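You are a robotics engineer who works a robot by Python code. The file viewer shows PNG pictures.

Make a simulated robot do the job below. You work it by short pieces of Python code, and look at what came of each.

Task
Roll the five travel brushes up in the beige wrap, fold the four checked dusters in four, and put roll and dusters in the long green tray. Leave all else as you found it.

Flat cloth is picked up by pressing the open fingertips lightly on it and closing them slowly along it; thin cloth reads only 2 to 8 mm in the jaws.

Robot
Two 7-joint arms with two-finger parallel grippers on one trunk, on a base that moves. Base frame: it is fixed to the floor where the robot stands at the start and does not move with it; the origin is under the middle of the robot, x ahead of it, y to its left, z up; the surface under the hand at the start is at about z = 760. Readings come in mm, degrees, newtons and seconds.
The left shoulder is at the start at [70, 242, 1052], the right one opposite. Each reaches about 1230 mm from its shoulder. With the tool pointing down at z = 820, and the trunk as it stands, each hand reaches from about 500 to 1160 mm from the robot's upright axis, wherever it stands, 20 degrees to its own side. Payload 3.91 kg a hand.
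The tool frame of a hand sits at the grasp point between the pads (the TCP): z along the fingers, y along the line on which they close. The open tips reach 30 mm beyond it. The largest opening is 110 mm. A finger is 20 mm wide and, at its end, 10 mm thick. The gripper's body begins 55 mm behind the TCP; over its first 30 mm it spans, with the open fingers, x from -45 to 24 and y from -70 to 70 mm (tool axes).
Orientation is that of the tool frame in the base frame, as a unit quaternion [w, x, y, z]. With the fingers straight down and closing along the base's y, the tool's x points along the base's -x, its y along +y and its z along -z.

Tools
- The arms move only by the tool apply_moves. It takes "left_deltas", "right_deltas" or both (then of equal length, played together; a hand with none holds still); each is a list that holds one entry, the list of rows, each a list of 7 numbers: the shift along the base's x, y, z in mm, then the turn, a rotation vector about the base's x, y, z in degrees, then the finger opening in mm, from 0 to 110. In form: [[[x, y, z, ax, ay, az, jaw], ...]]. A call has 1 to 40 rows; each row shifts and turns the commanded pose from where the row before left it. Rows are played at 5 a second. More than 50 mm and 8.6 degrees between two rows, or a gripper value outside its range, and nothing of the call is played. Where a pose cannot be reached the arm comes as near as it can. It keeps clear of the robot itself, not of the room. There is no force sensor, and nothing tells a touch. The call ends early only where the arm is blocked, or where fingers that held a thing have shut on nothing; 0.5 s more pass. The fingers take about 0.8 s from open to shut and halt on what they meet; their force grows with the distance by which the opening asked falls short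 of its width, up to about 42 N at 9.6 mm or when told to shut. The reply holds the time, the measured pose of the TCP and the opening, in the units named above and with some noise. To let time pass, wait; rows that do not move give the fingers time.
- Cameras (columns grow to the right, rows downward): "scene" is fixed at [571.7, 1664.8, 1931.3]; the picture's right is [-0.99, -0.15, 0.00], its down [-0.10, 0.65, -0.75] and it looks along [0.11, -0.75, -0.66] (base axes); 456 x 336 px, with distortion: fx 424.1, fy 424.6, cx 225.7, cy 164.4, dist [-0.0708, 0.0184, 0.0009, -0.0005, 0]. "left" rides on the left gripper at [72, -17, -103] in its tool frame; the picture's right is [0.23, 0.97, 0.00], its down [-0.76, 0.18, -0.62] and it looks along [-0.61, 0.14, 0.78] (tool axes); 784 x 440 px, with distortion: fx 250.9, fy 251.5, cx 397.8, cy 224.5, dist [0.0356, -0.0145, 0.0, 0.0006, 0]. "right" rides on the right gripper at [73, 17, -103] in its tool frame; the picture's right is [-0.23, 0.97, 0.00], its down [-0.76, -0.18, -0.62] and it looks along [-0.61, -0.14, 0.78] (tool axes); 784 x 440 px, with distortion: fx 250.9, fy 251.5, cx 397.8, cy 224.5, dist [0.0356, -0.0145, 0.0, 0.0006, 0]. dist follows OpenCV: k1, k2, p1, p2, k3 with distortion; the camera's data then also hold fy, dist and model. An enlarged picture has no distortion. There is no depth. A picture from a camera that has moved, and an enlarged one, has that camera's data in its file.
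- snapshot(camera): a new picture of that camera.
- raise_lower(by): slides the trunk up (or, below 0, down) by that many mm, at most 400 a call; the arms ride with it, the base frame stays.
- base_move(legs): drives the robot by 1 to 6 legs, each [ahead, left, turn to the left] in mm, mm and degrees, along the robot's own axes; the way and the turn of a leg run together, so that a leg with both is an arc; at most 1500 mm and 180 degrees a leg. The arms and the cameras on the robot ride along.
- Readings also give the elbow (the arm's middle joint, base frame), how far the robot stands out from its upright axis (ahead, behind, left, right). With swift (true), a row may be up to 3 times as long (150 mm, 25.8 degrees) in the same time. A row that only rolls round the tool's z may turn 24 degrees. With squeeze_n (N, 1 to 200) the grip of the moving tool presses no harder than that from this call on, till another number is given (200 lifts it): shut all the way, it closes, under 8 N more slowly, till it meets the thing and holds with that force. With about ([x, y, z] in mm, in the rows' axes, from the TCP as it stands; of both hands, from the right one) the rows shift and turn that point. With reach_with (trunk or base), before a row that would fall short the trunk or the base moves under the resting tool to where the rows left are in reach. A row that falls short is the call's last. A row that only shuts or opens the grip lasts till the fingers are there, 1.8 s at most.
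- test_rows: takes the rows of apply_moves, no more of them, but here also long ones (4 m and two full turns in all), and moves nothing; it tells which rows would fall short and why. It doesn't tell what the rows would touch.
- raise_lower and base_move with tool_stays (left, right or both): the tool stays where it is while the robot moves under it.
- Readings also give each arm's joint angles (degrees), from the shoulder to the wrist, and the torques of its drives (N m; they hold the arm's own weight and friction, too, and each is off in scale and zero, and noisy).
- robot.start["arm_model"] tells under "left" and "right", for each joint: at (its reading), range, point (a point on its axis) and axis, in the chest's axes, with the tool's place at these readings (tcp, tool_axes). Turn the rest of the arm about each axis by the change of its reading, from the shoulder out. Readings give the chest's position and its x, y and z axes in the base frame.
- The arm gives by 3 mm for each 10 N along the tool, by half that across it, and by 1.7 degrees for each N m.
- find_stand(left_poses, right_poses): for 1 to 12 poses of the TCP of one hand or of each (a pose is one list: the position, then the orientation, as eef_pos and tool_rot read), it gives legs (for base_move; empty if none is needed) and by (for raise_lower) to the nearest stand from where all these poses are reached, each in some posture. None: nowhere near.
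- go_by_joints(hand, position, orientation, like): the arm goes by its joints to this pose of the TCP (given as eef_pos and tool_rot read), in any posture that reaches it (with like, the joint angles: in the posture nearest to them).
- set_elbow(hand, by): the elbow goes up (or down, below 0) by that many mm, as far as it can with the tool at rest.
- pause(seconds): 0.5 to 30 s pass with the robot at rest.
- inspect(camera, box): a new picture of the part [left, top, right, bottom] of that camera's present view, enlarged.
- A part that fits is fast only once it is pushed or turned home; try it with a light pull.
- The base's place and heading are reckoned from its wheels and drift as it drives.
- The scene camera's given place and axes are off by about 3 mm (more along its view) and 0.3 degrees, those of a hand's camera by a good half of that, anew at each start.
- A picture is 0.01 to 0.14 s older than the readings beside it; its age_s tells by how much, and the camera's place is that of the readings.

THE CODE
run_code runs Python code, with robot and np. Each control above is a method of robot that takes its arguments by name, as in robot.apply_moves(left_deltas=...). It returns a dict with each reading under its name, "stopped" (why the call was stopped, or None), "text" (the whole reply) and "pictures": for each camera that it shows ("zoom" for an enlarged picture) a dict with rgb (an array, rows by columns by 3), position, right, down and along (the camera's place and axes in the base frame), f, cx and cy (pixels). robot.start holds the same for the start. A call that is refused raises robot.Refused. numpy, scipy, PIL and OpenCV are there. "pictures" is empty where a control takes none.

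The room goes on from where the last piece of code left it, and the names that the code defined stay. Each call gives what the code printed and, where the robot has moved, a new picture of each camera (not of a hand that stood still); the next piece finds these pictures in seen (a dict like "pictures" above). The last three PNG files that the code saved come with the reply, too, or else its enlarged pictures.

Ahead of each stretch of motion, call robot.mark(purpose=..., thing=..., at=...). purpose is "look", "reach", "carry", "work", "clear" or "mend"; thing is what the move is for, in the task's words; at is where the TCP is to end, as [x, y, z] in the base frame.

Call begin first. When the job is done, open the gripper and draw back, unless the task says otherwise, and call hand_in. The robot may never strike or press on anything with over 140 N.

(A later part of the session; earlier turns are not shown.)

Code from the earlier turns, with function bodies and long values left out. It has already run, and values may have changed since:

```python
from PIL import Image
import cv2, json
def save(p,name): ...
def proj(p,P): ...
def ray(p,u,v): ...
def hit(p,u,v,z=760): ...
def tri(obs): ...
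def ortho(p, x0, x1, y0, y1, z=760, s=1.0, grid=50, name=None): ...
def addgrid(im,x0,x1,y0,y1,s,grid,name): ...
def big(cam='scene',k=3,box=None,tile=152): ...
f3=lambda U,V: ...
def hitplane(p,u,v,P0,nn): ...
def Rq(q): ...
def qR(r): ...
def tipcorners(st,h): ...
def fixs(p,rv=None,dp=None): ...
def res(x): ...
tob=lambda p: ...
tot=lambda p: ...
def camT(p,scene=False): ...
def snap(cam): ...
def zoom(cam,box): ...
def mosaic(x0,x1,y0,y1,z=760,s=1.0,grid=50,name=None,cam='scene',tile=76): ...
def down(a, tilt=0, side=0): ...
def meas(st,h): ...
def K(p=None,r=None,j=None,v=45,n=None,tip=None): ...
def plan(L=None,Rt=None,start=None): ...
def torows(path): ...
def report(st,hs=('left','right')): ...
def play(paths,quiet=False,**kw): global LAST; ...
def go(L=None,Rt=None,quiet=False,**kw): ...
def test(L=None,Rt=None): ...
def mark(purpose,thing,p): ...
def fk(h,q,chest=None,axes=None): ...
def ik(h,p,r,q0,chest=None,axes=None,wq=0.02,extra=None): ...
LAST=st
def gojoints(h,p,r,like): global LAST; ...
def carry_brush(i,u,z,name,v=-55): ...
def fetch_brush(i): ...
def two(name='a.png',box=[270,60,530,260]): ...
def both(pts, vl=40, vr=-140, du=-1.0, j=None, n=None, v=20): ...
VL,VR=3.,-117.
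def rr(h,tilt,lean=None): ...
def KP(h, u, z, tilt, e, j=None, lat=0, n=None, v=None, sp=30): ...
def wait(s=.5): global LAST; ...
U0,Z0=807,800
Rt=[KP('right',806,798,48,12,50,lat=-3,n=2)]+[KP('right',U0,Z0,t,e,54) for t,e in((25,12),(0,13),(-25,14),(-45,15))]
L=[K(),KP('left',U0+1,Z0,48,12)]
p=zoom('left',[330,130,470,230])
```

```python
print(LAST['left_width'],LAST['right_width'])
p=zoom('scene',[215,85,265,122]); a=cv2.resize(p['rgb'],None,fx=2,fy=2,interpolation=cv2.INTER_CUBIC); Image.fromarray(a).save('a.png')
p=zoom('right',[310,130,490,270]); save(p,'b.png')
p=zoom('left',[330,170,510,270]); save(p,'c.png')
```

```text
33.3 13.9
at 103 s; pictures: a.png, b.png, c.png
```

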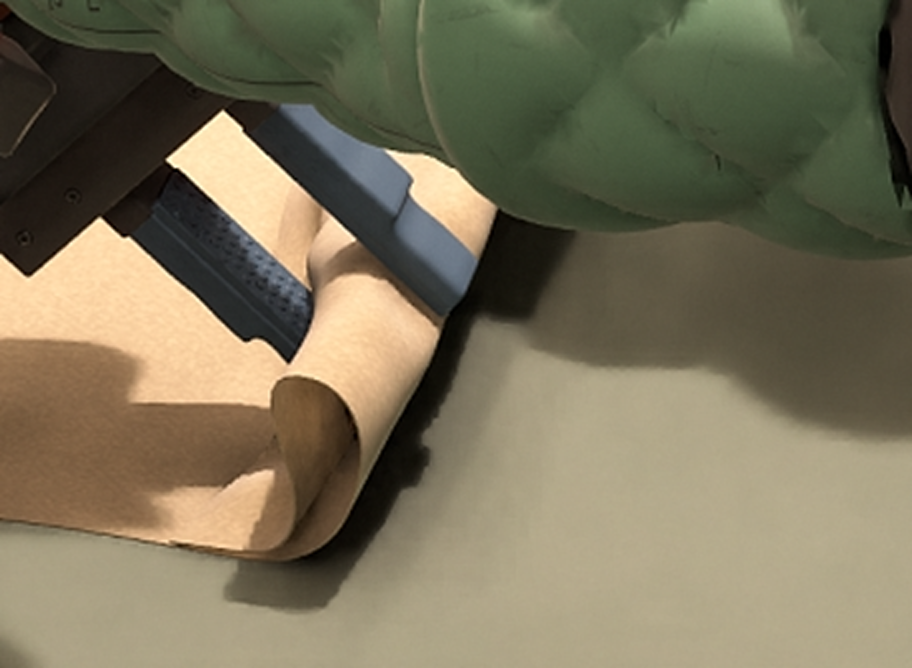

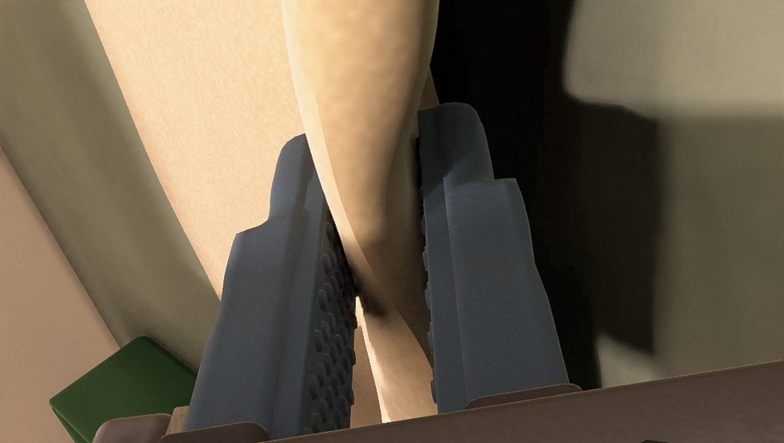

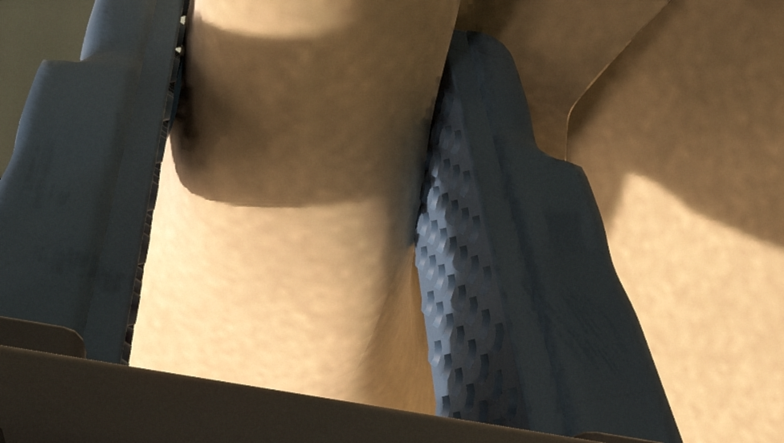

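```python
mark('reach','beige wrap with brushes',(U0-10,VL,808))
go([KP('left',811,794,48,12,n=2)],[KP('right',810,794,-45,15,n=2)])
L=[KP('left',811,794,48,12,50,lat=-6,n=2),KP('left',809,797,25,12,54,lat=-2),KP('left',808,798,0,13,54),KP('left',808,797,-25,14,52),KP('left',809,796,-45,14,48,lat=2)]
go(L)
two('a.png',[230,0,570,270]);
p=zoom('scene',[215,85,265,122]); a=cv2.resize(p['rgb'],None,fx=2,fy=2,interpolation=cv2.INTER_CUBIC); Image.fromarray(a).save('b.png')
```

```text
t 104.1 rows 2
left at [825.3   3.  805.7] err [ 0.9  0.3 -0.3] rot err [ 0.1  0.1 -0.1] w 33.3 elbow [ 559.  279. 1077.] q [71, 2, -91, 45, 108, -113, -49]
right at [ 799.5 -116.3  805. ] err [-1.1 -0.4  1.6] rot err [0.1 0.2 0.4] w 13.9 elbow [ 502. -562. 1115.] q [71, 46, -102, 111, 20, -67, 3]
t 107.6 rows 15
left at [798.8   3.8 808.7] err [-0.3  1.1 -0. ] rot err [-0.1  0.1  0.1] w 48.3 elbow [ 524.  461. 1108.] q [75, 22, -105, 101, 24, -70, 5]
at 108 s; pictures: scene, right, left, a.png, b.png
```

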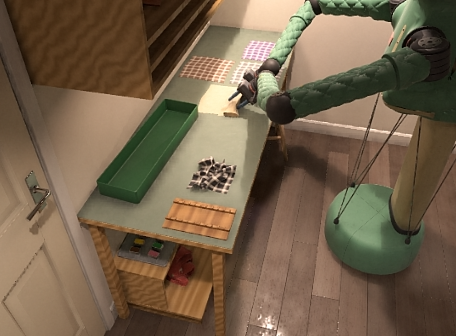

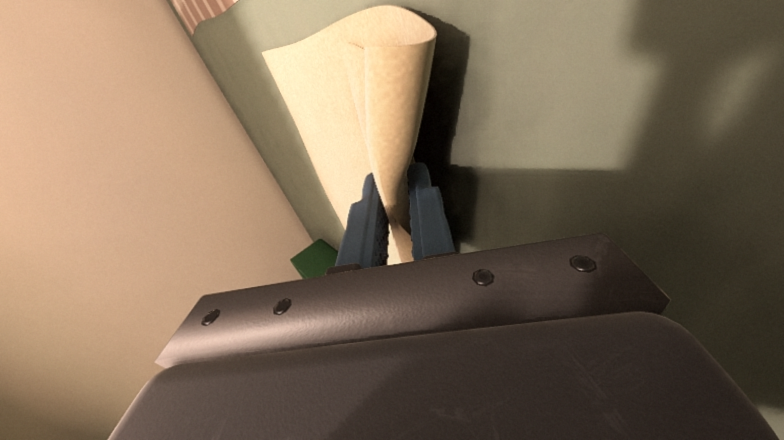

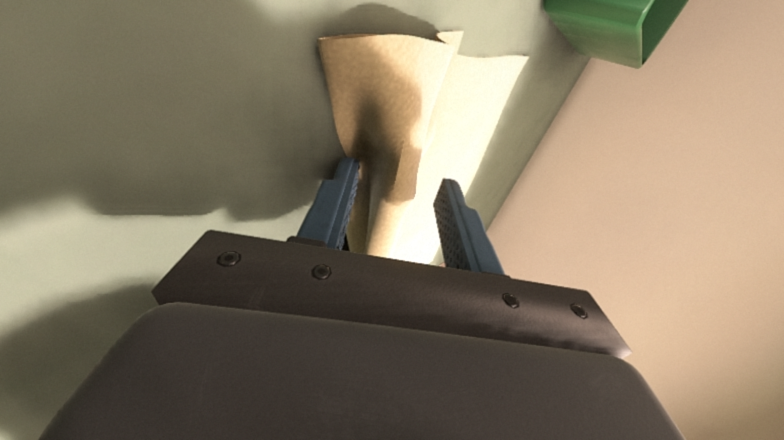

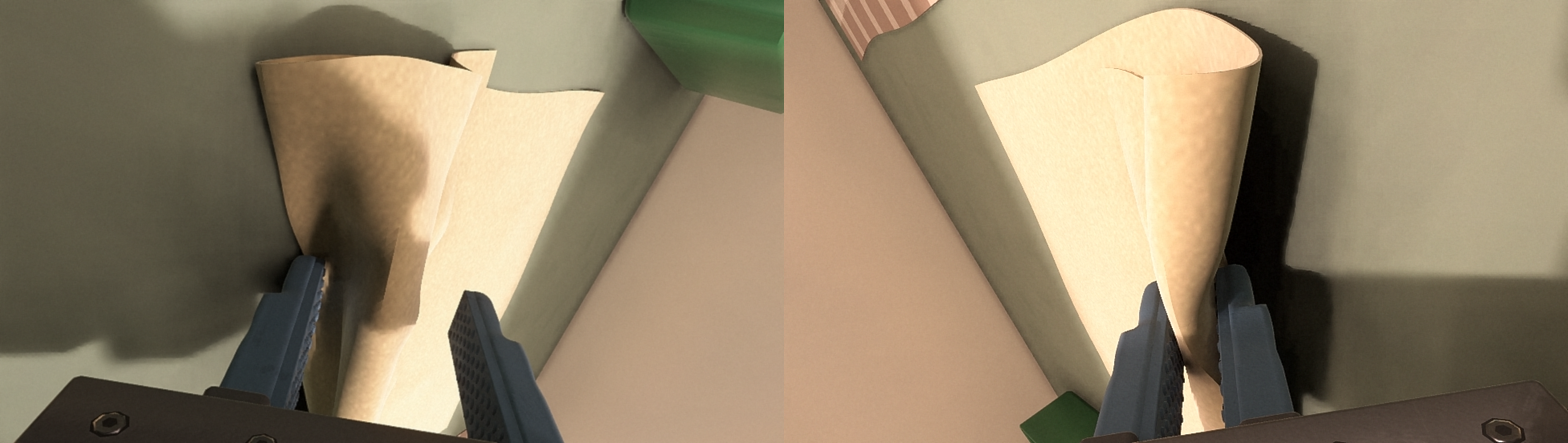

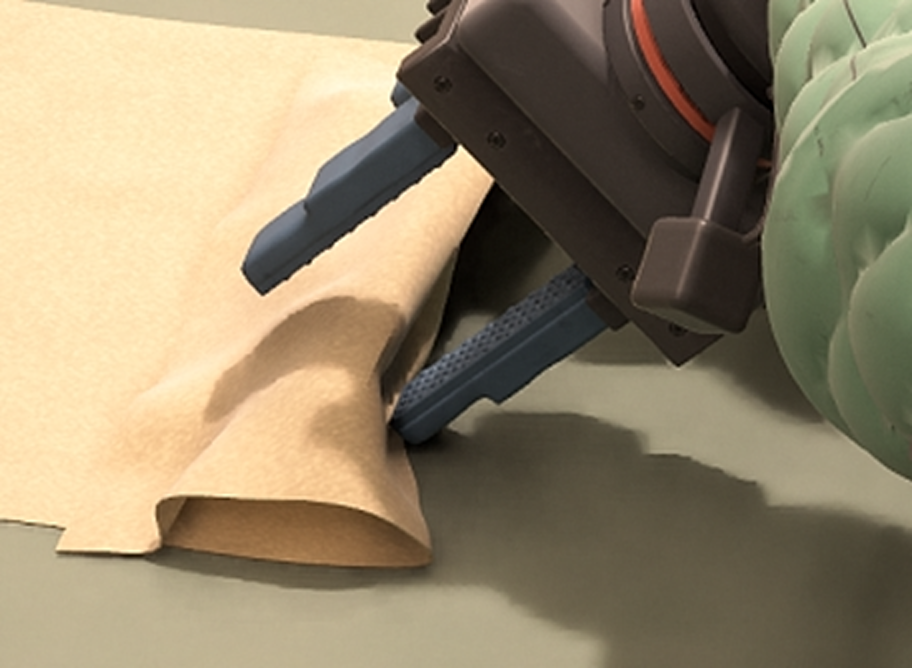

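```python
mark('mend','beige wrap with brushes',(805,VL,830))
L=[KP('left',800,802,-42,14,56,n=2),KP('left',795,812,-22,12,90),KP('left',805,812,0,12,104)]
Rt=[KP('right',805,795,-42,14,36,n=2),KP('right',795,812,-22,12,90),KP('right',805,812,0,12,104)]
go(L,Rt,squeeze_n=200)
p=zoom('scene',[215,85,265,122]); a=cv2.resize(p['rgb'],None,fx=2,fy=2,interpolation=cv2.INTER_CUBIC); Image.fromarray(a).save('b.png')
a=ortho(snap('left'),720,1020,-80,120,z=765,s=3,grid=20)
b=ortho(snap('right'),720,1020,-230,-30,z=765,s=3,grid=20)
Image.fromarray(np.hstack([a,b])).save('c.png')
```

```text
t 109.6 rows 8
left at [805.2   2.8 829.9] err [ 0.2  0.1 -0.1] rot err [-0.   0.3 -0.1] w 104.4 elbow [ 546.  425. 1139.] q [78, 18, -97, 85, 79, -78, -26]
right at [ 804.7 -116.7  830.2] err [-1.5 -0.8  1.4] rot err [0.1 0.2 0.3] w 104.4 elbow [ 540. -528. 1162.] q [78, 42, -98, 97, 79, -75, -28]
at 110 s; pictures: scene, right, left, b.png, c.png
```

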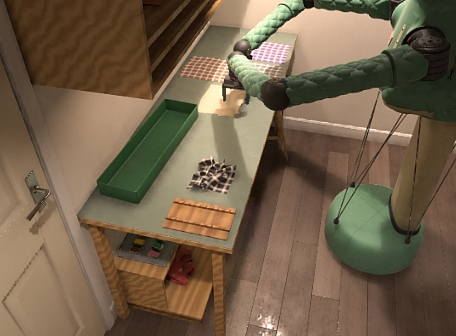

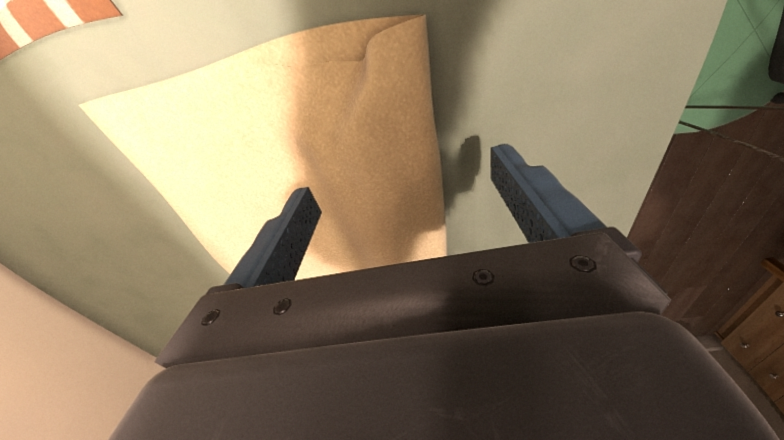

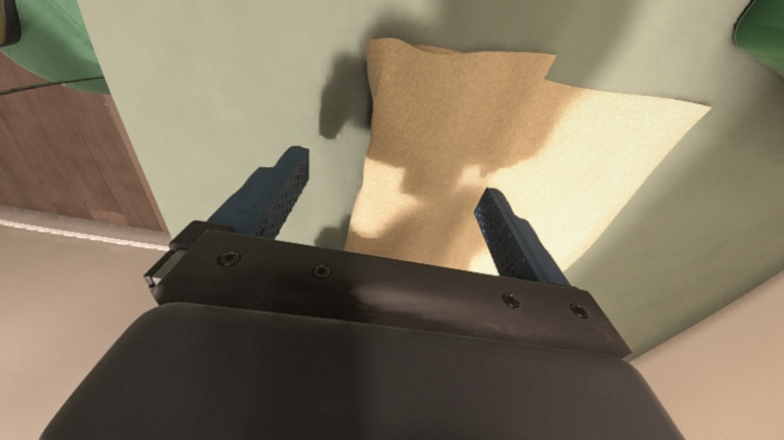

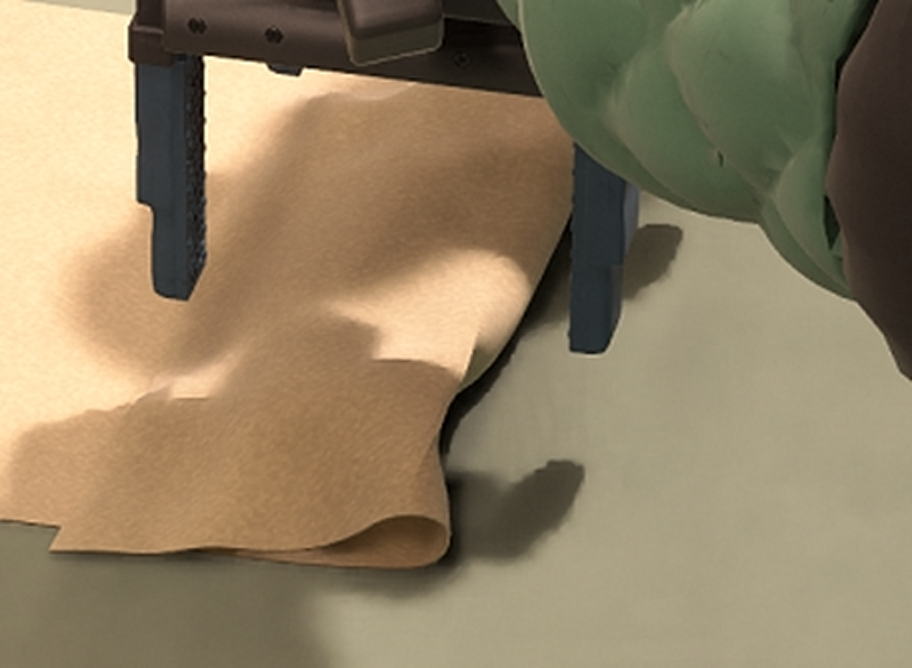

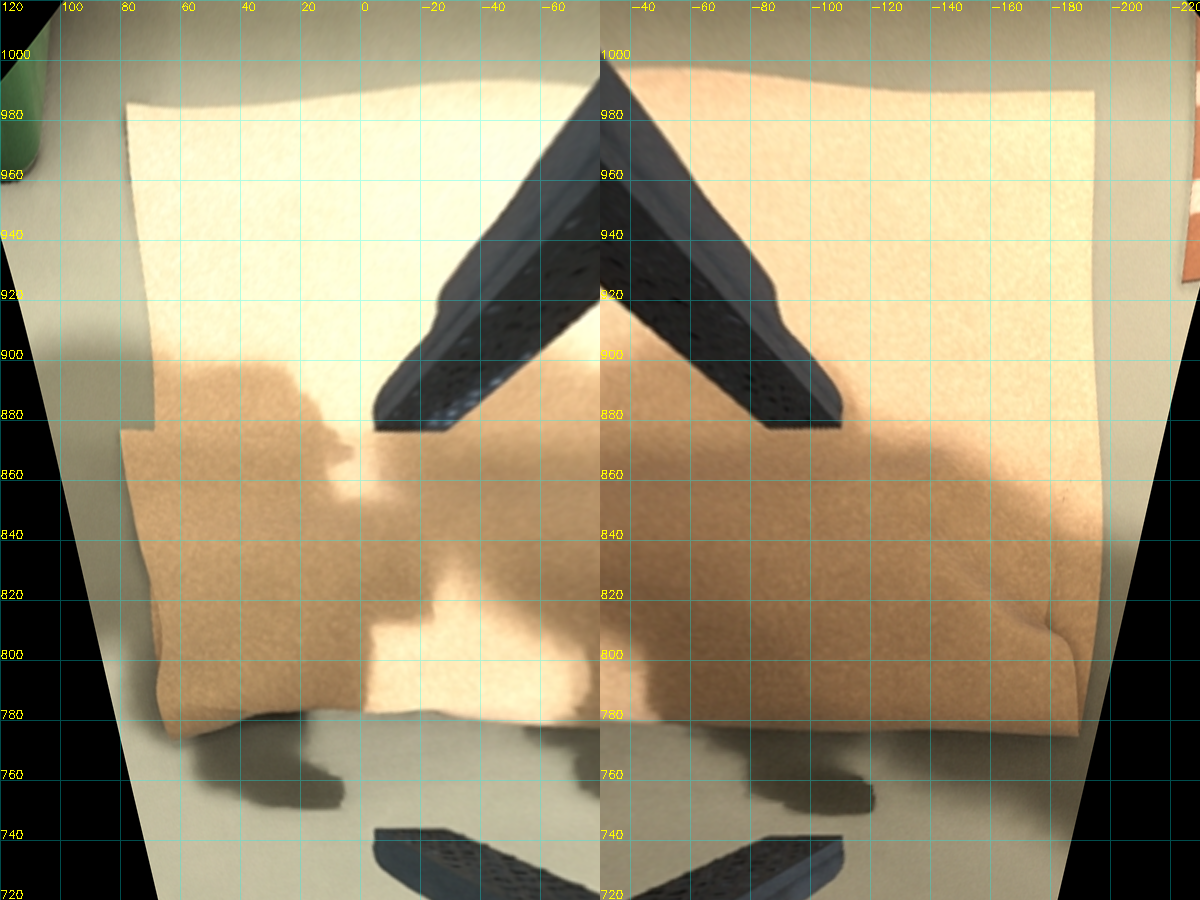

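```python
def enh(im,s=12,g=5):
    f=np.log(im.astype(np.float32).mean(2)+5); d=cv2.GaussianBlur(f,(0,0),1.2)-cv2.GaussianBlur(f,(0,0),s)
    return np.repeat(np.clip(128+d*128*g*2,0,255).astype(np.uint8)[...,None],3,2)
a=mosaic(740,940,-60,110,z=765,s=4,grid=0,cam='left',tile=200)
b=mosaic(740,940,-220,-50,z=765,s=4,grid=0,cam='right',tile=200)
Image.fromarray(np.hstack([addgrid(enh(a,25,4),740,940,-60,110,4,20,None),addgrid(enh(b,25,4),740,940,-220,-50,4,20,None)])).save('a.png')
Image.fromarray(np.hstack([a,b])).save('b.png')
c=mosaic(740,940,-220,110,z=765,s=4,grid=20,name='c.png')
```

```text
at 110 s; pictures: a.png, b.png, c.png
```

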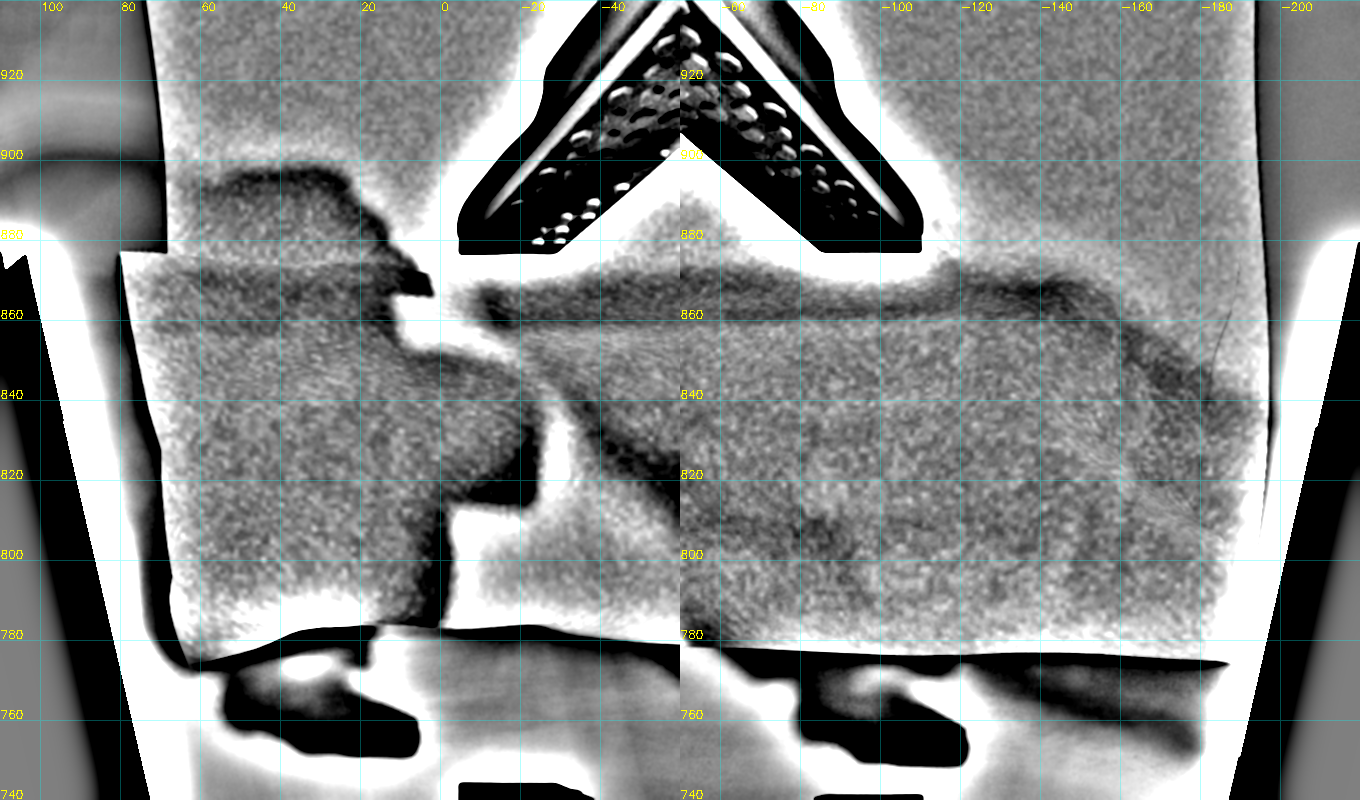

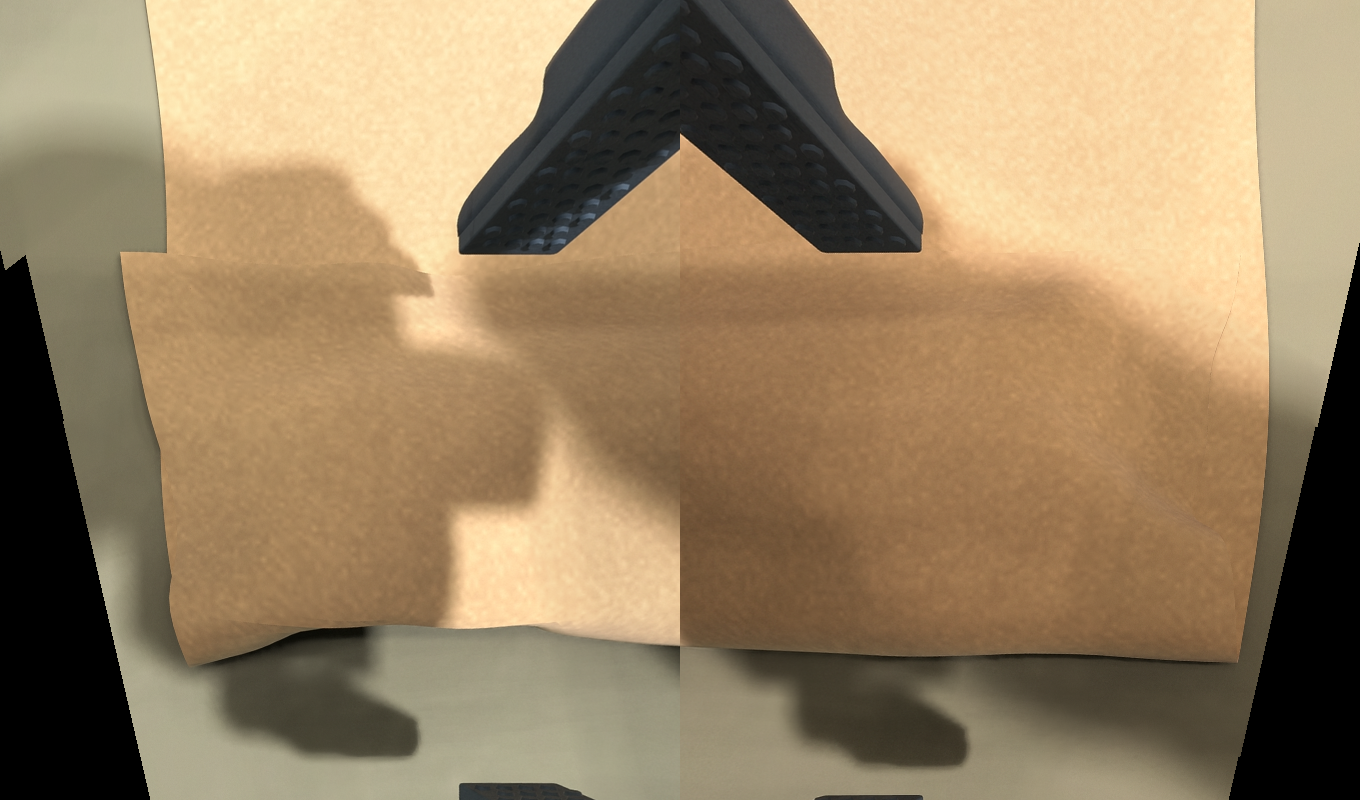

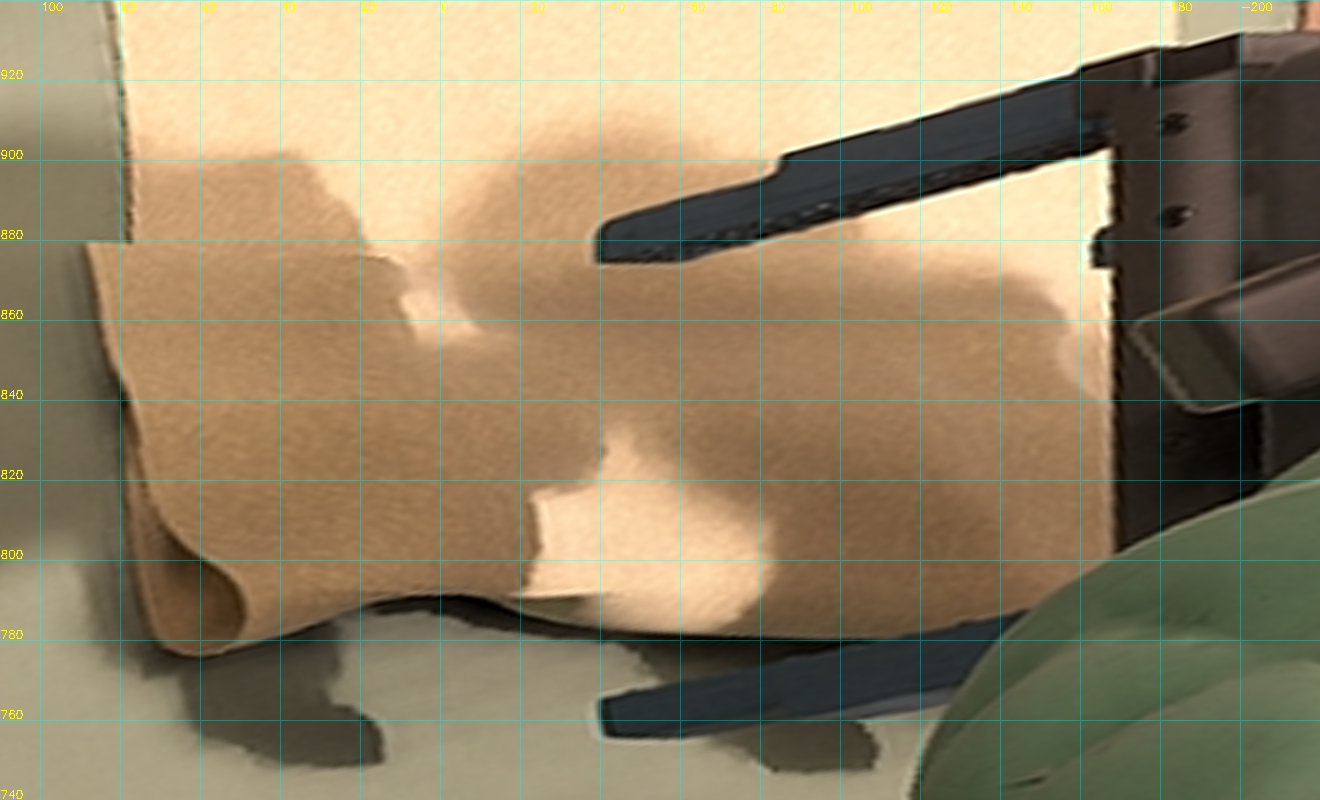

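```python
mark('mend','beige wrap with brushes',(785,VL,794))
def KK(u,z,t,e,j=None,n=None,lat=0,du=0,sp=30): return KP('left',u,z,t,e,j,lat,n,sp=sp),KP('right',u+du,z,t,e,j,lat,n,sp=sp)
def go2(ks,**kw): return go([k[0] for k in ks],[k[1] for k in ks],**kw)
go2([KK(818,790,0,9,n=2),KK(818,772.5,-1,9,n=2)],quiet=True)
go2([KK(795,772.5,-1,9,92,n=4),KK(786,772.5,-1,9,72,n=4)],squeeze_n=20)
two('a.png',[230,0,570,270]);
p=zoom('scene',[215,85,265,122]); a=cv2.resize(p['rgb'],None,fx=2,fy=2,interpolation=cv2.INTER_CUBIC); Image.fromarray(a).save('b.png')
```

```text
t 112.7 rows 8
left at [785.2   3.  793. ] err [-0.4  0.3 -0.5] rot err [-0.2 -0.1 -0.1] w 72.1 elbow [ 540.  431. 1119.] q [76, 18, -99, 87, 76, -75, -24]
right at [ 785.5 -116.7  794.1] err [-1.4 -0.8  1.8] rot err [ 0.4  0.  -0.1] w 72.1 elbow [ 533. -531. 1144.] q [76, 42, -99, 99, 75, -72, -25]
at 113 s; pictures: scene, right, left, a.png, b.png
```

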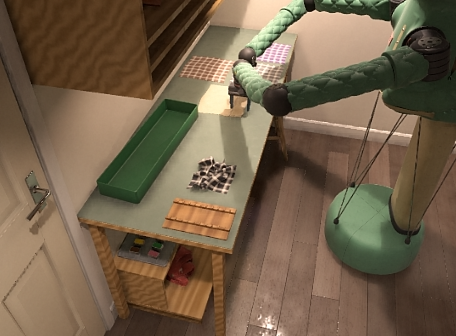

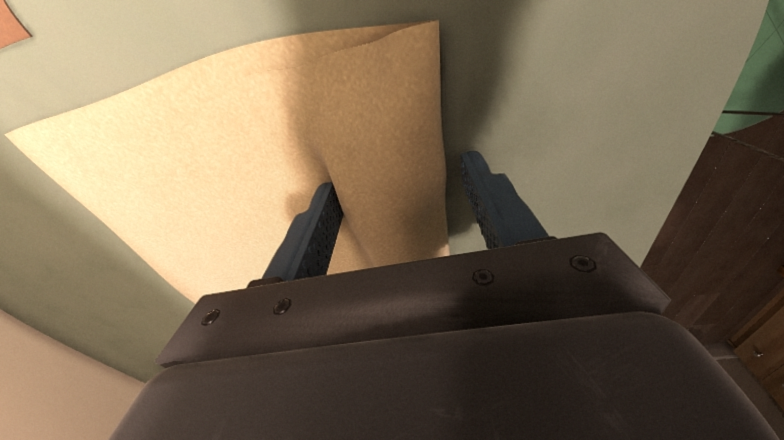

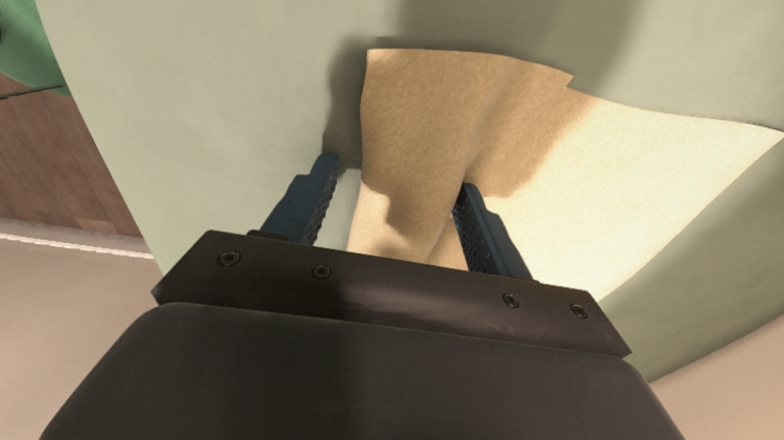

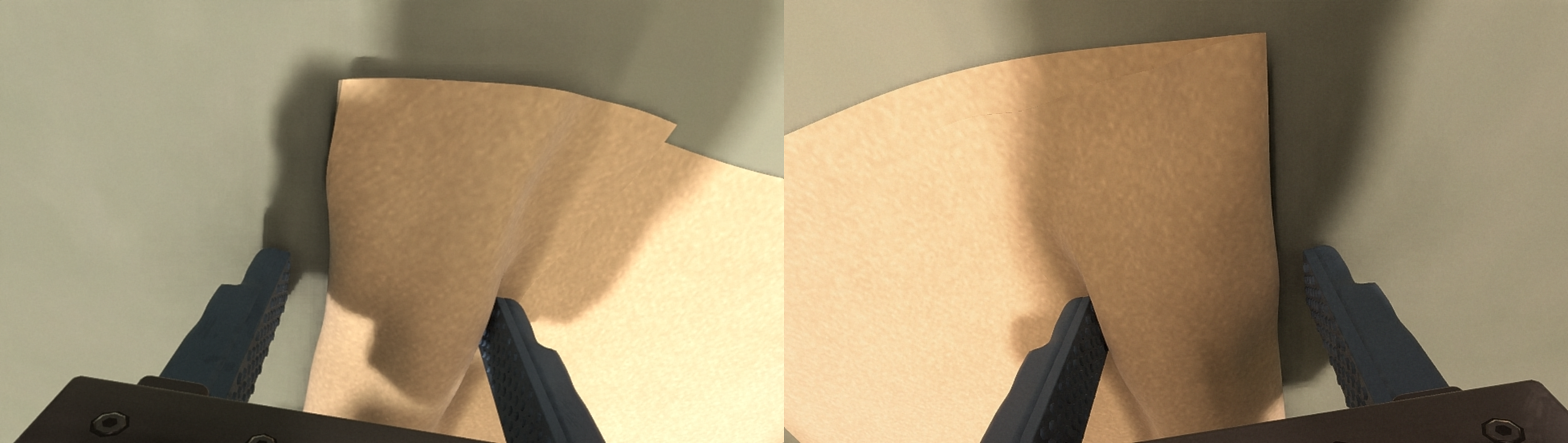

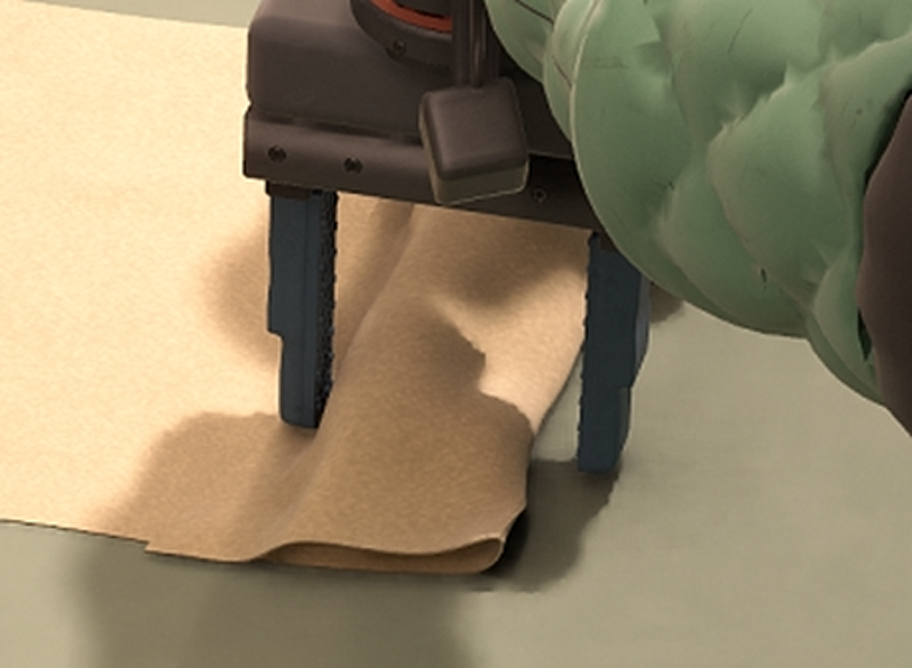

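```python
mark('mend','beige wrap with brushes',(765,VL,794))
go2([KK(772,772,-1,9,62,n=3),KK(766,772,-1,9,46,n=3)])
two('a.png',[230,0,570,270]);
p=zoom('scene',[215,85,265,122]); a=cv2.resize(p['rgb'],None,fx=2,fy=2,interpolation=cv2.INTER_CUBIC); Image.fromarray(a).save('b.png')
```

```text
t 114.4 rows 6
left at [765.4   2.8 793.2] err [-0.2  0.1  0.2] rot err [ 0.   0.  -0.2] w 46.2 elbow [ 537.  437. 1118.] q [76, 19, -99, 90, 75, -76, -22]
right at [ 765.3 -116.8  793.6] err [-1.5 -0.9  1.8] rot err [ 0.2 -0.1  0.3] w 46.2 elbow [ 528. -539. 1143.] q [76, 43, -100, 101, 74, -73, -23]
at 115 s; pictures: scene, right, left, a.png, b.png
```

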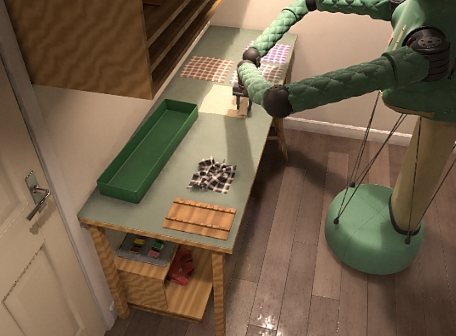

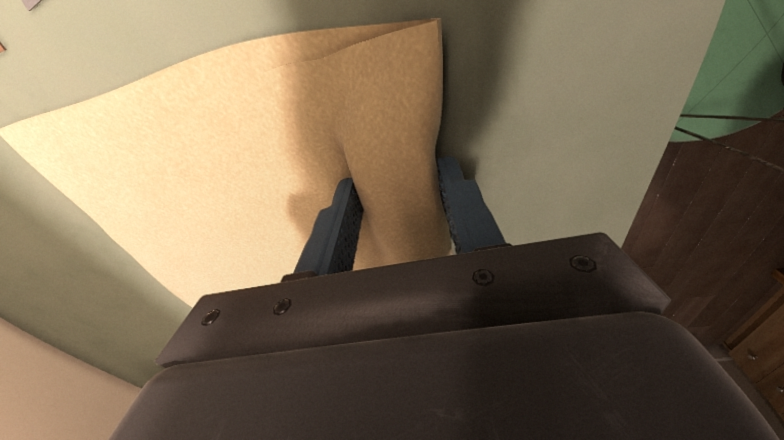

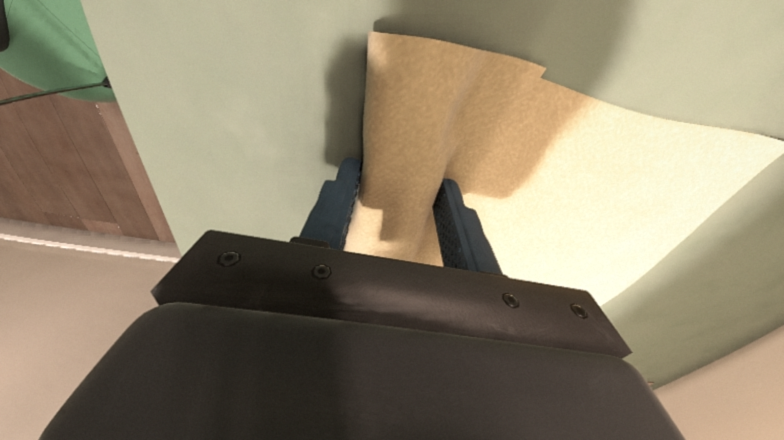

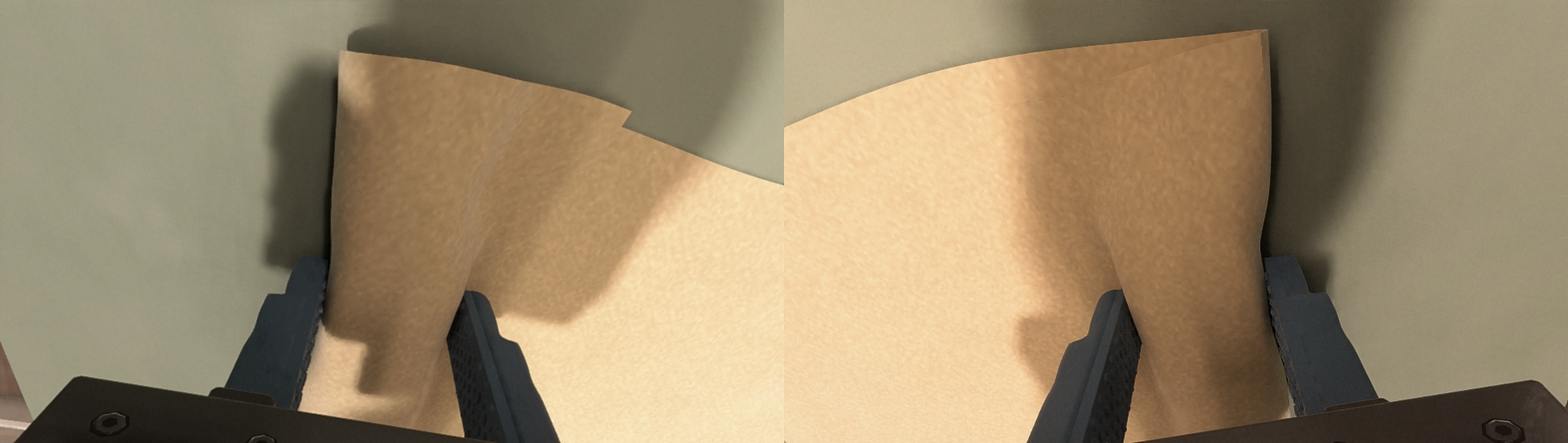

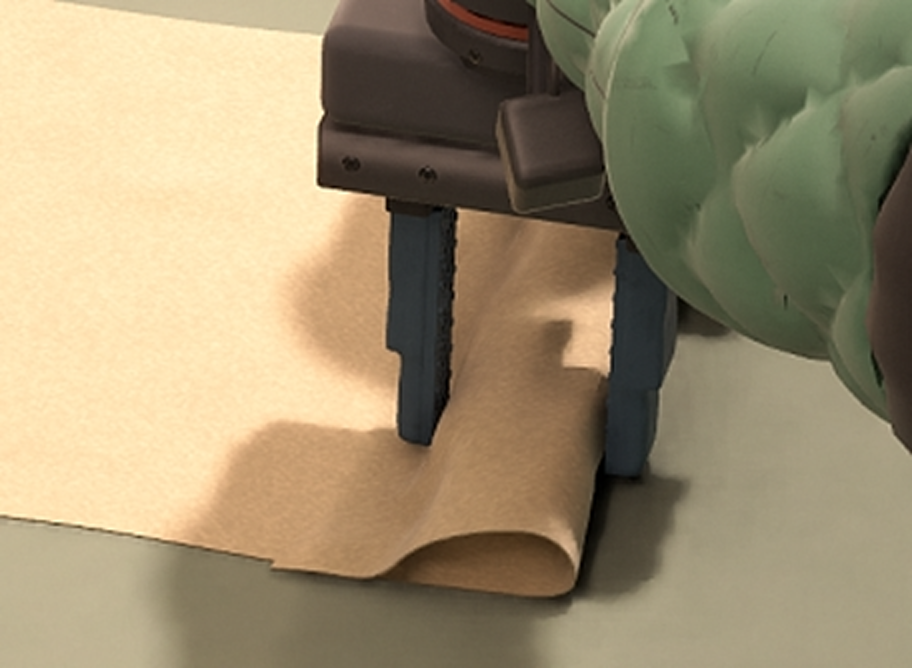

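```python
mark('mend','beige wrap with brushes',(757,VL,793))
go2([KK(757,771.7,-1,9,36,n=3)],squeeze_n=16,quiet=True)
go([K(j=0,n=1)],[K(j=0,n=1)])
two('a.png',[230,0,570,270]);
p=zoom('scene',[220,85,270,122]); a=cv2.resize(p['rgb'],None,fx=2,fy=2,interpolation=cv2.INTER_CUBIC); Image.fromarray(a).save('b.png')
```

```text
t 116.7 rows 1
left at [756.    3.3 793.1] err [-0.6  0.6  0.4] rot err [-0.  -0.1 -0.1] w 42.8 elbow [ 535.  442. 1117.] q [76, 20, -99, 91, 74, -76, -21]
right at [ 756.1 -116.5  793.7] err [-1.7 -0.6  2.2] rot err [-0.1  0.   0.5] w 44.9 elbow [ 526. -541. 1142.] q [76, 44, -100, 102, 74, -73, -22]
at 117 s; pictures: scene, right, left, a.png, b.png
```

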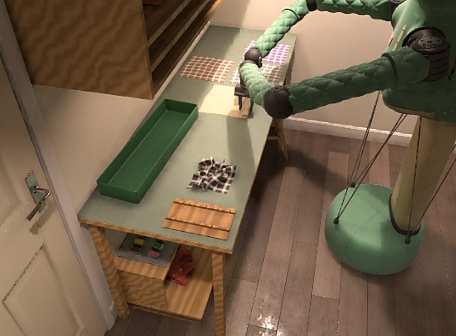

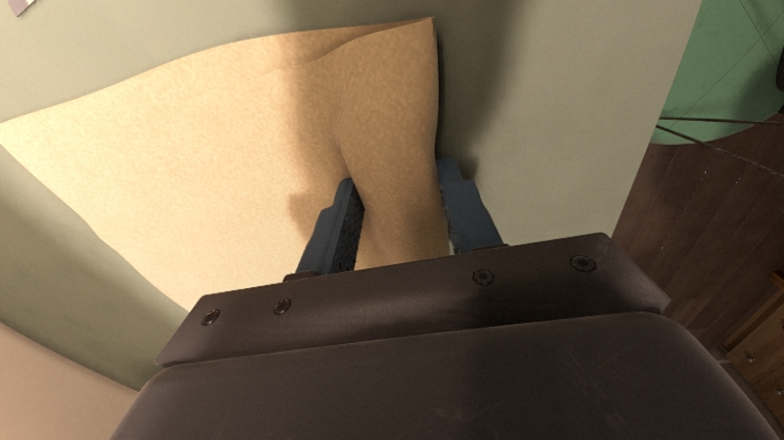

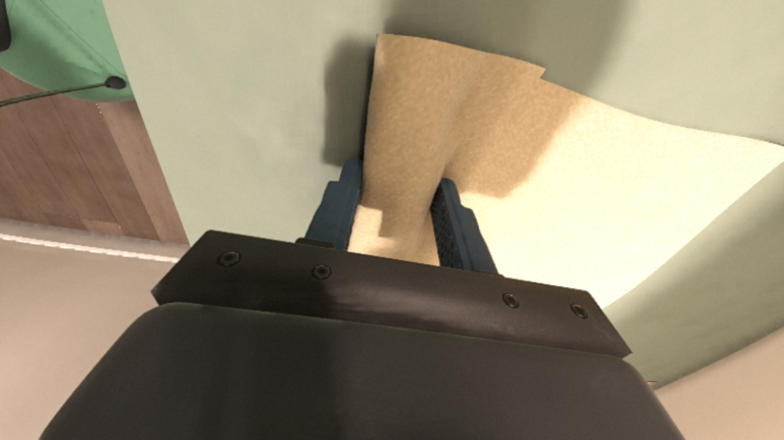

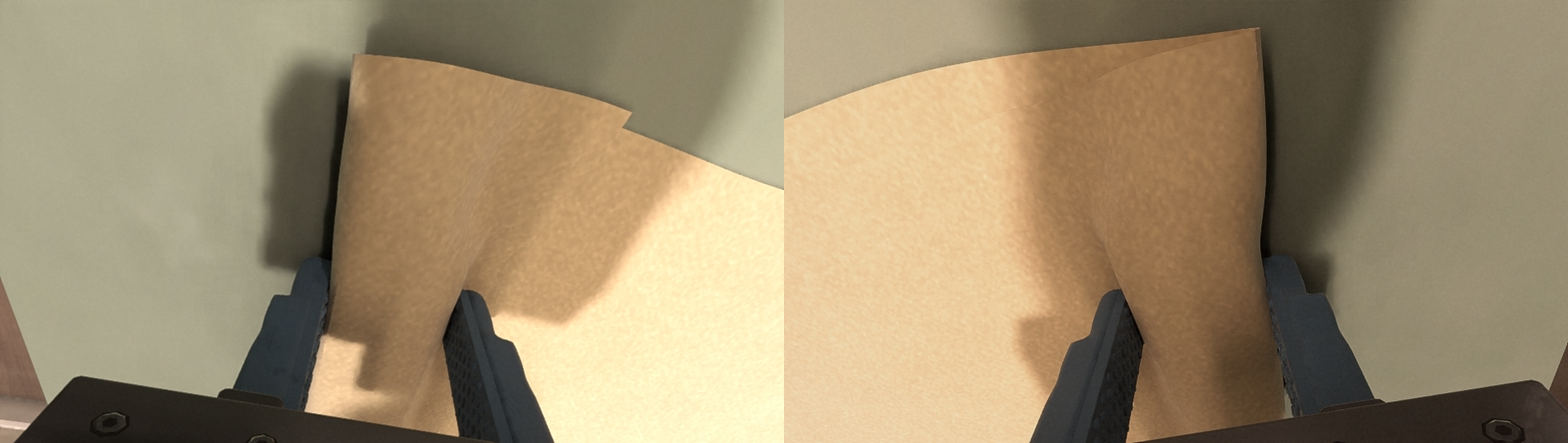

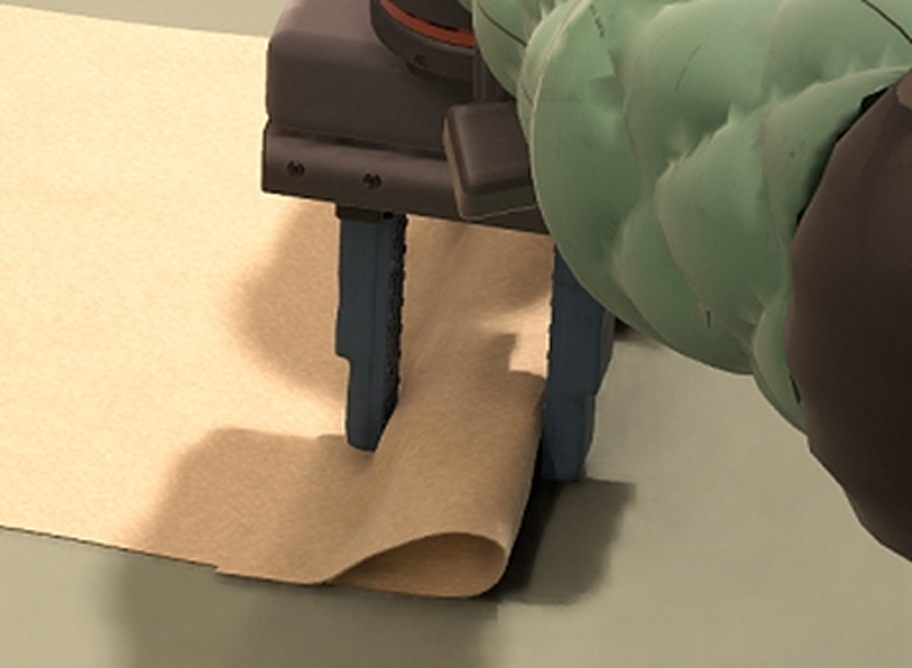

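```python
go2([KK(755,771.7,-1,9,0,n=4)],squeeze_n=30)
two('a.png',[230,0,570,270]);
p=zoom('scene',[220,85,270,122]); a=cv2.resize(p['rgb'],None,fx=2,fy=2,interpolation=cv2.INTER_CUBIC); Image.fromarray(a).save('b.png')
```

```text
t 121.0 rows 4
left at [754.    3.1 792.7] err [-0.7  0.4  0. ] rot err [ 0.   0.  -0.2] w 22.4 elbow [ 535.  443. 1116.] q [76, 20, -99, 92, 74, -76, -21]
right at [ 754.4 -116.8  793.2] err [-1.4 -0.9  1.7] rot err [0.3 0.1 0.5] w 22.1 elbow [ 524. -543. 1142.] q [76, 44, -99, 103, 74, -73, -23]
at 122 s; pictures: scene, right, left, a.png, b.png
```

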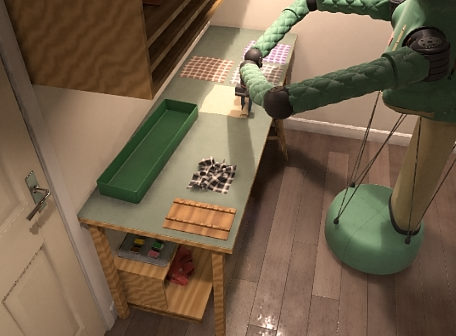

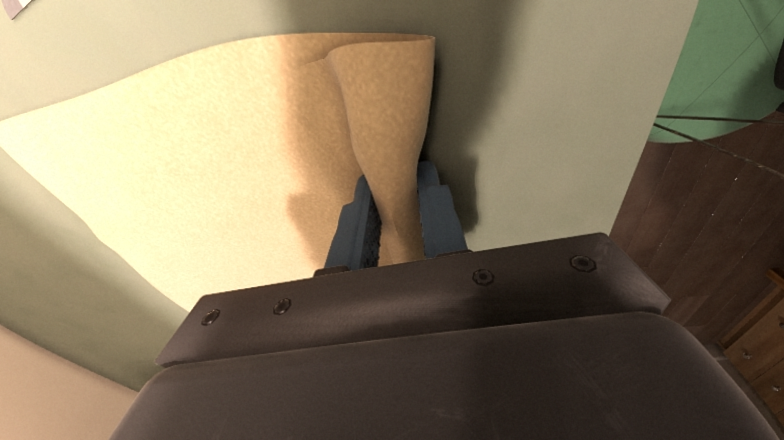

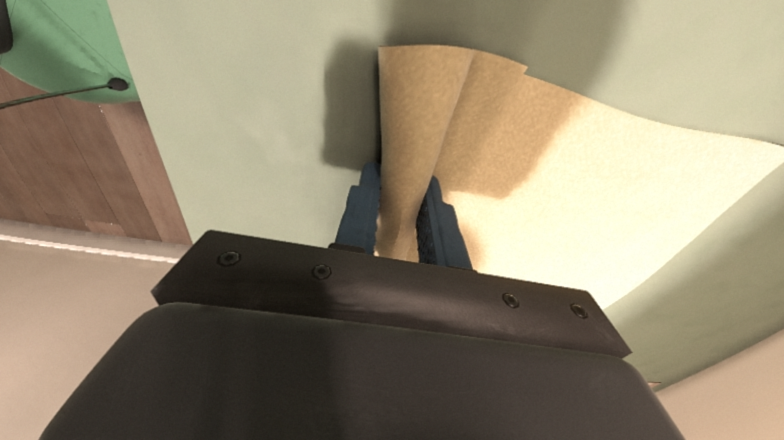

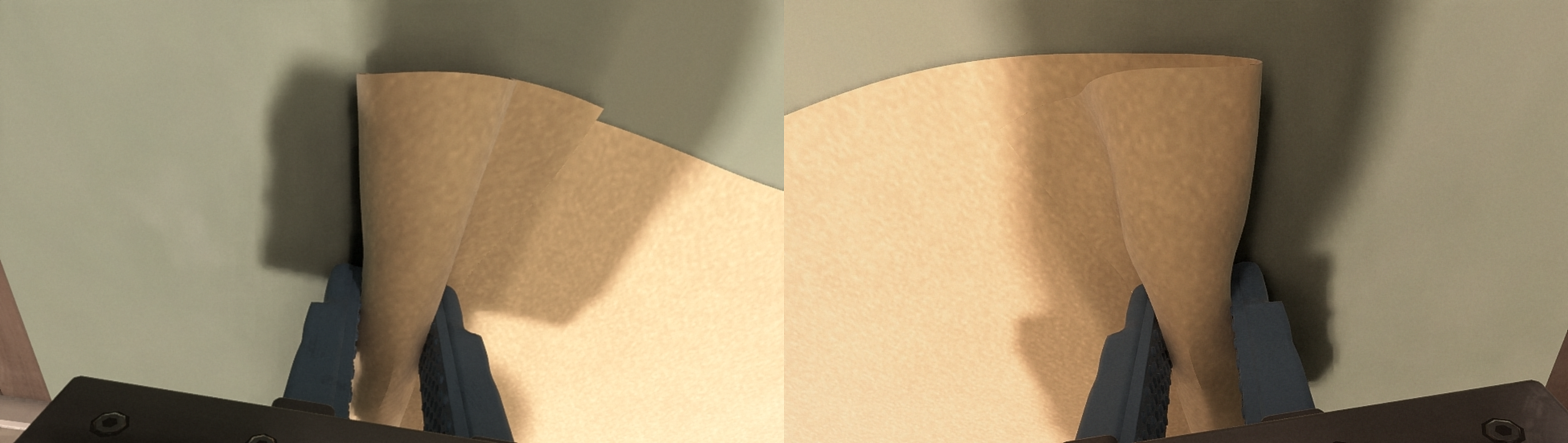

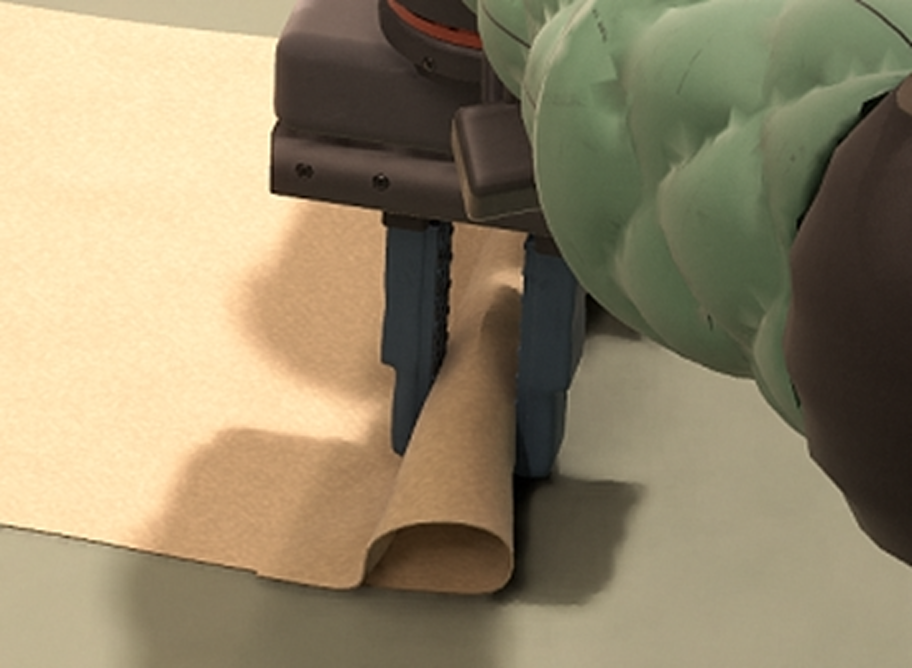

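```python
path=[KK(760,795,12,15),KK(772,812,35,15),KK(780,816,55,15)]
test([k[0] for k in path+[KK(776,789.5,55,15)]],[k[1] for k in path+[KK(776,789.5,55,15)]])
mark('work','beige wrap with brushes',(792,VL,825))
go2(path,squeeze_n=20)
two('a.png',[230,0,570,270]);
p=zoom('scene',[220,85,270,122]); a=cv2.resize(p['rgb'],None,fx=2,fy=2,interpolation=cv2.INTER_CUBIC); Image.fromarray(a).save('b.png')
```

```text
9 every row is in reach
t 125.9 rows 8
left at [791.8   3.2 825.3] err [-0.5  0.5  0.7] rot err [-0.3  0.1 -0.1] w 22.1 elbow [ 564.  301. 1100.] q [74, 4, -99, 51, 121, -113, -45]
right at [ 791.7 -117.   825.9] err [-1.8 -1.1  2.5] rot err [ 0.3  0.2 -0. ] w 22.4 elbow [ 582. -426. 1118.] q [75, 30, -98, 68, 122, -110, -44]
at 126 s; pictures: scene, right, left, a.png, b.png
```

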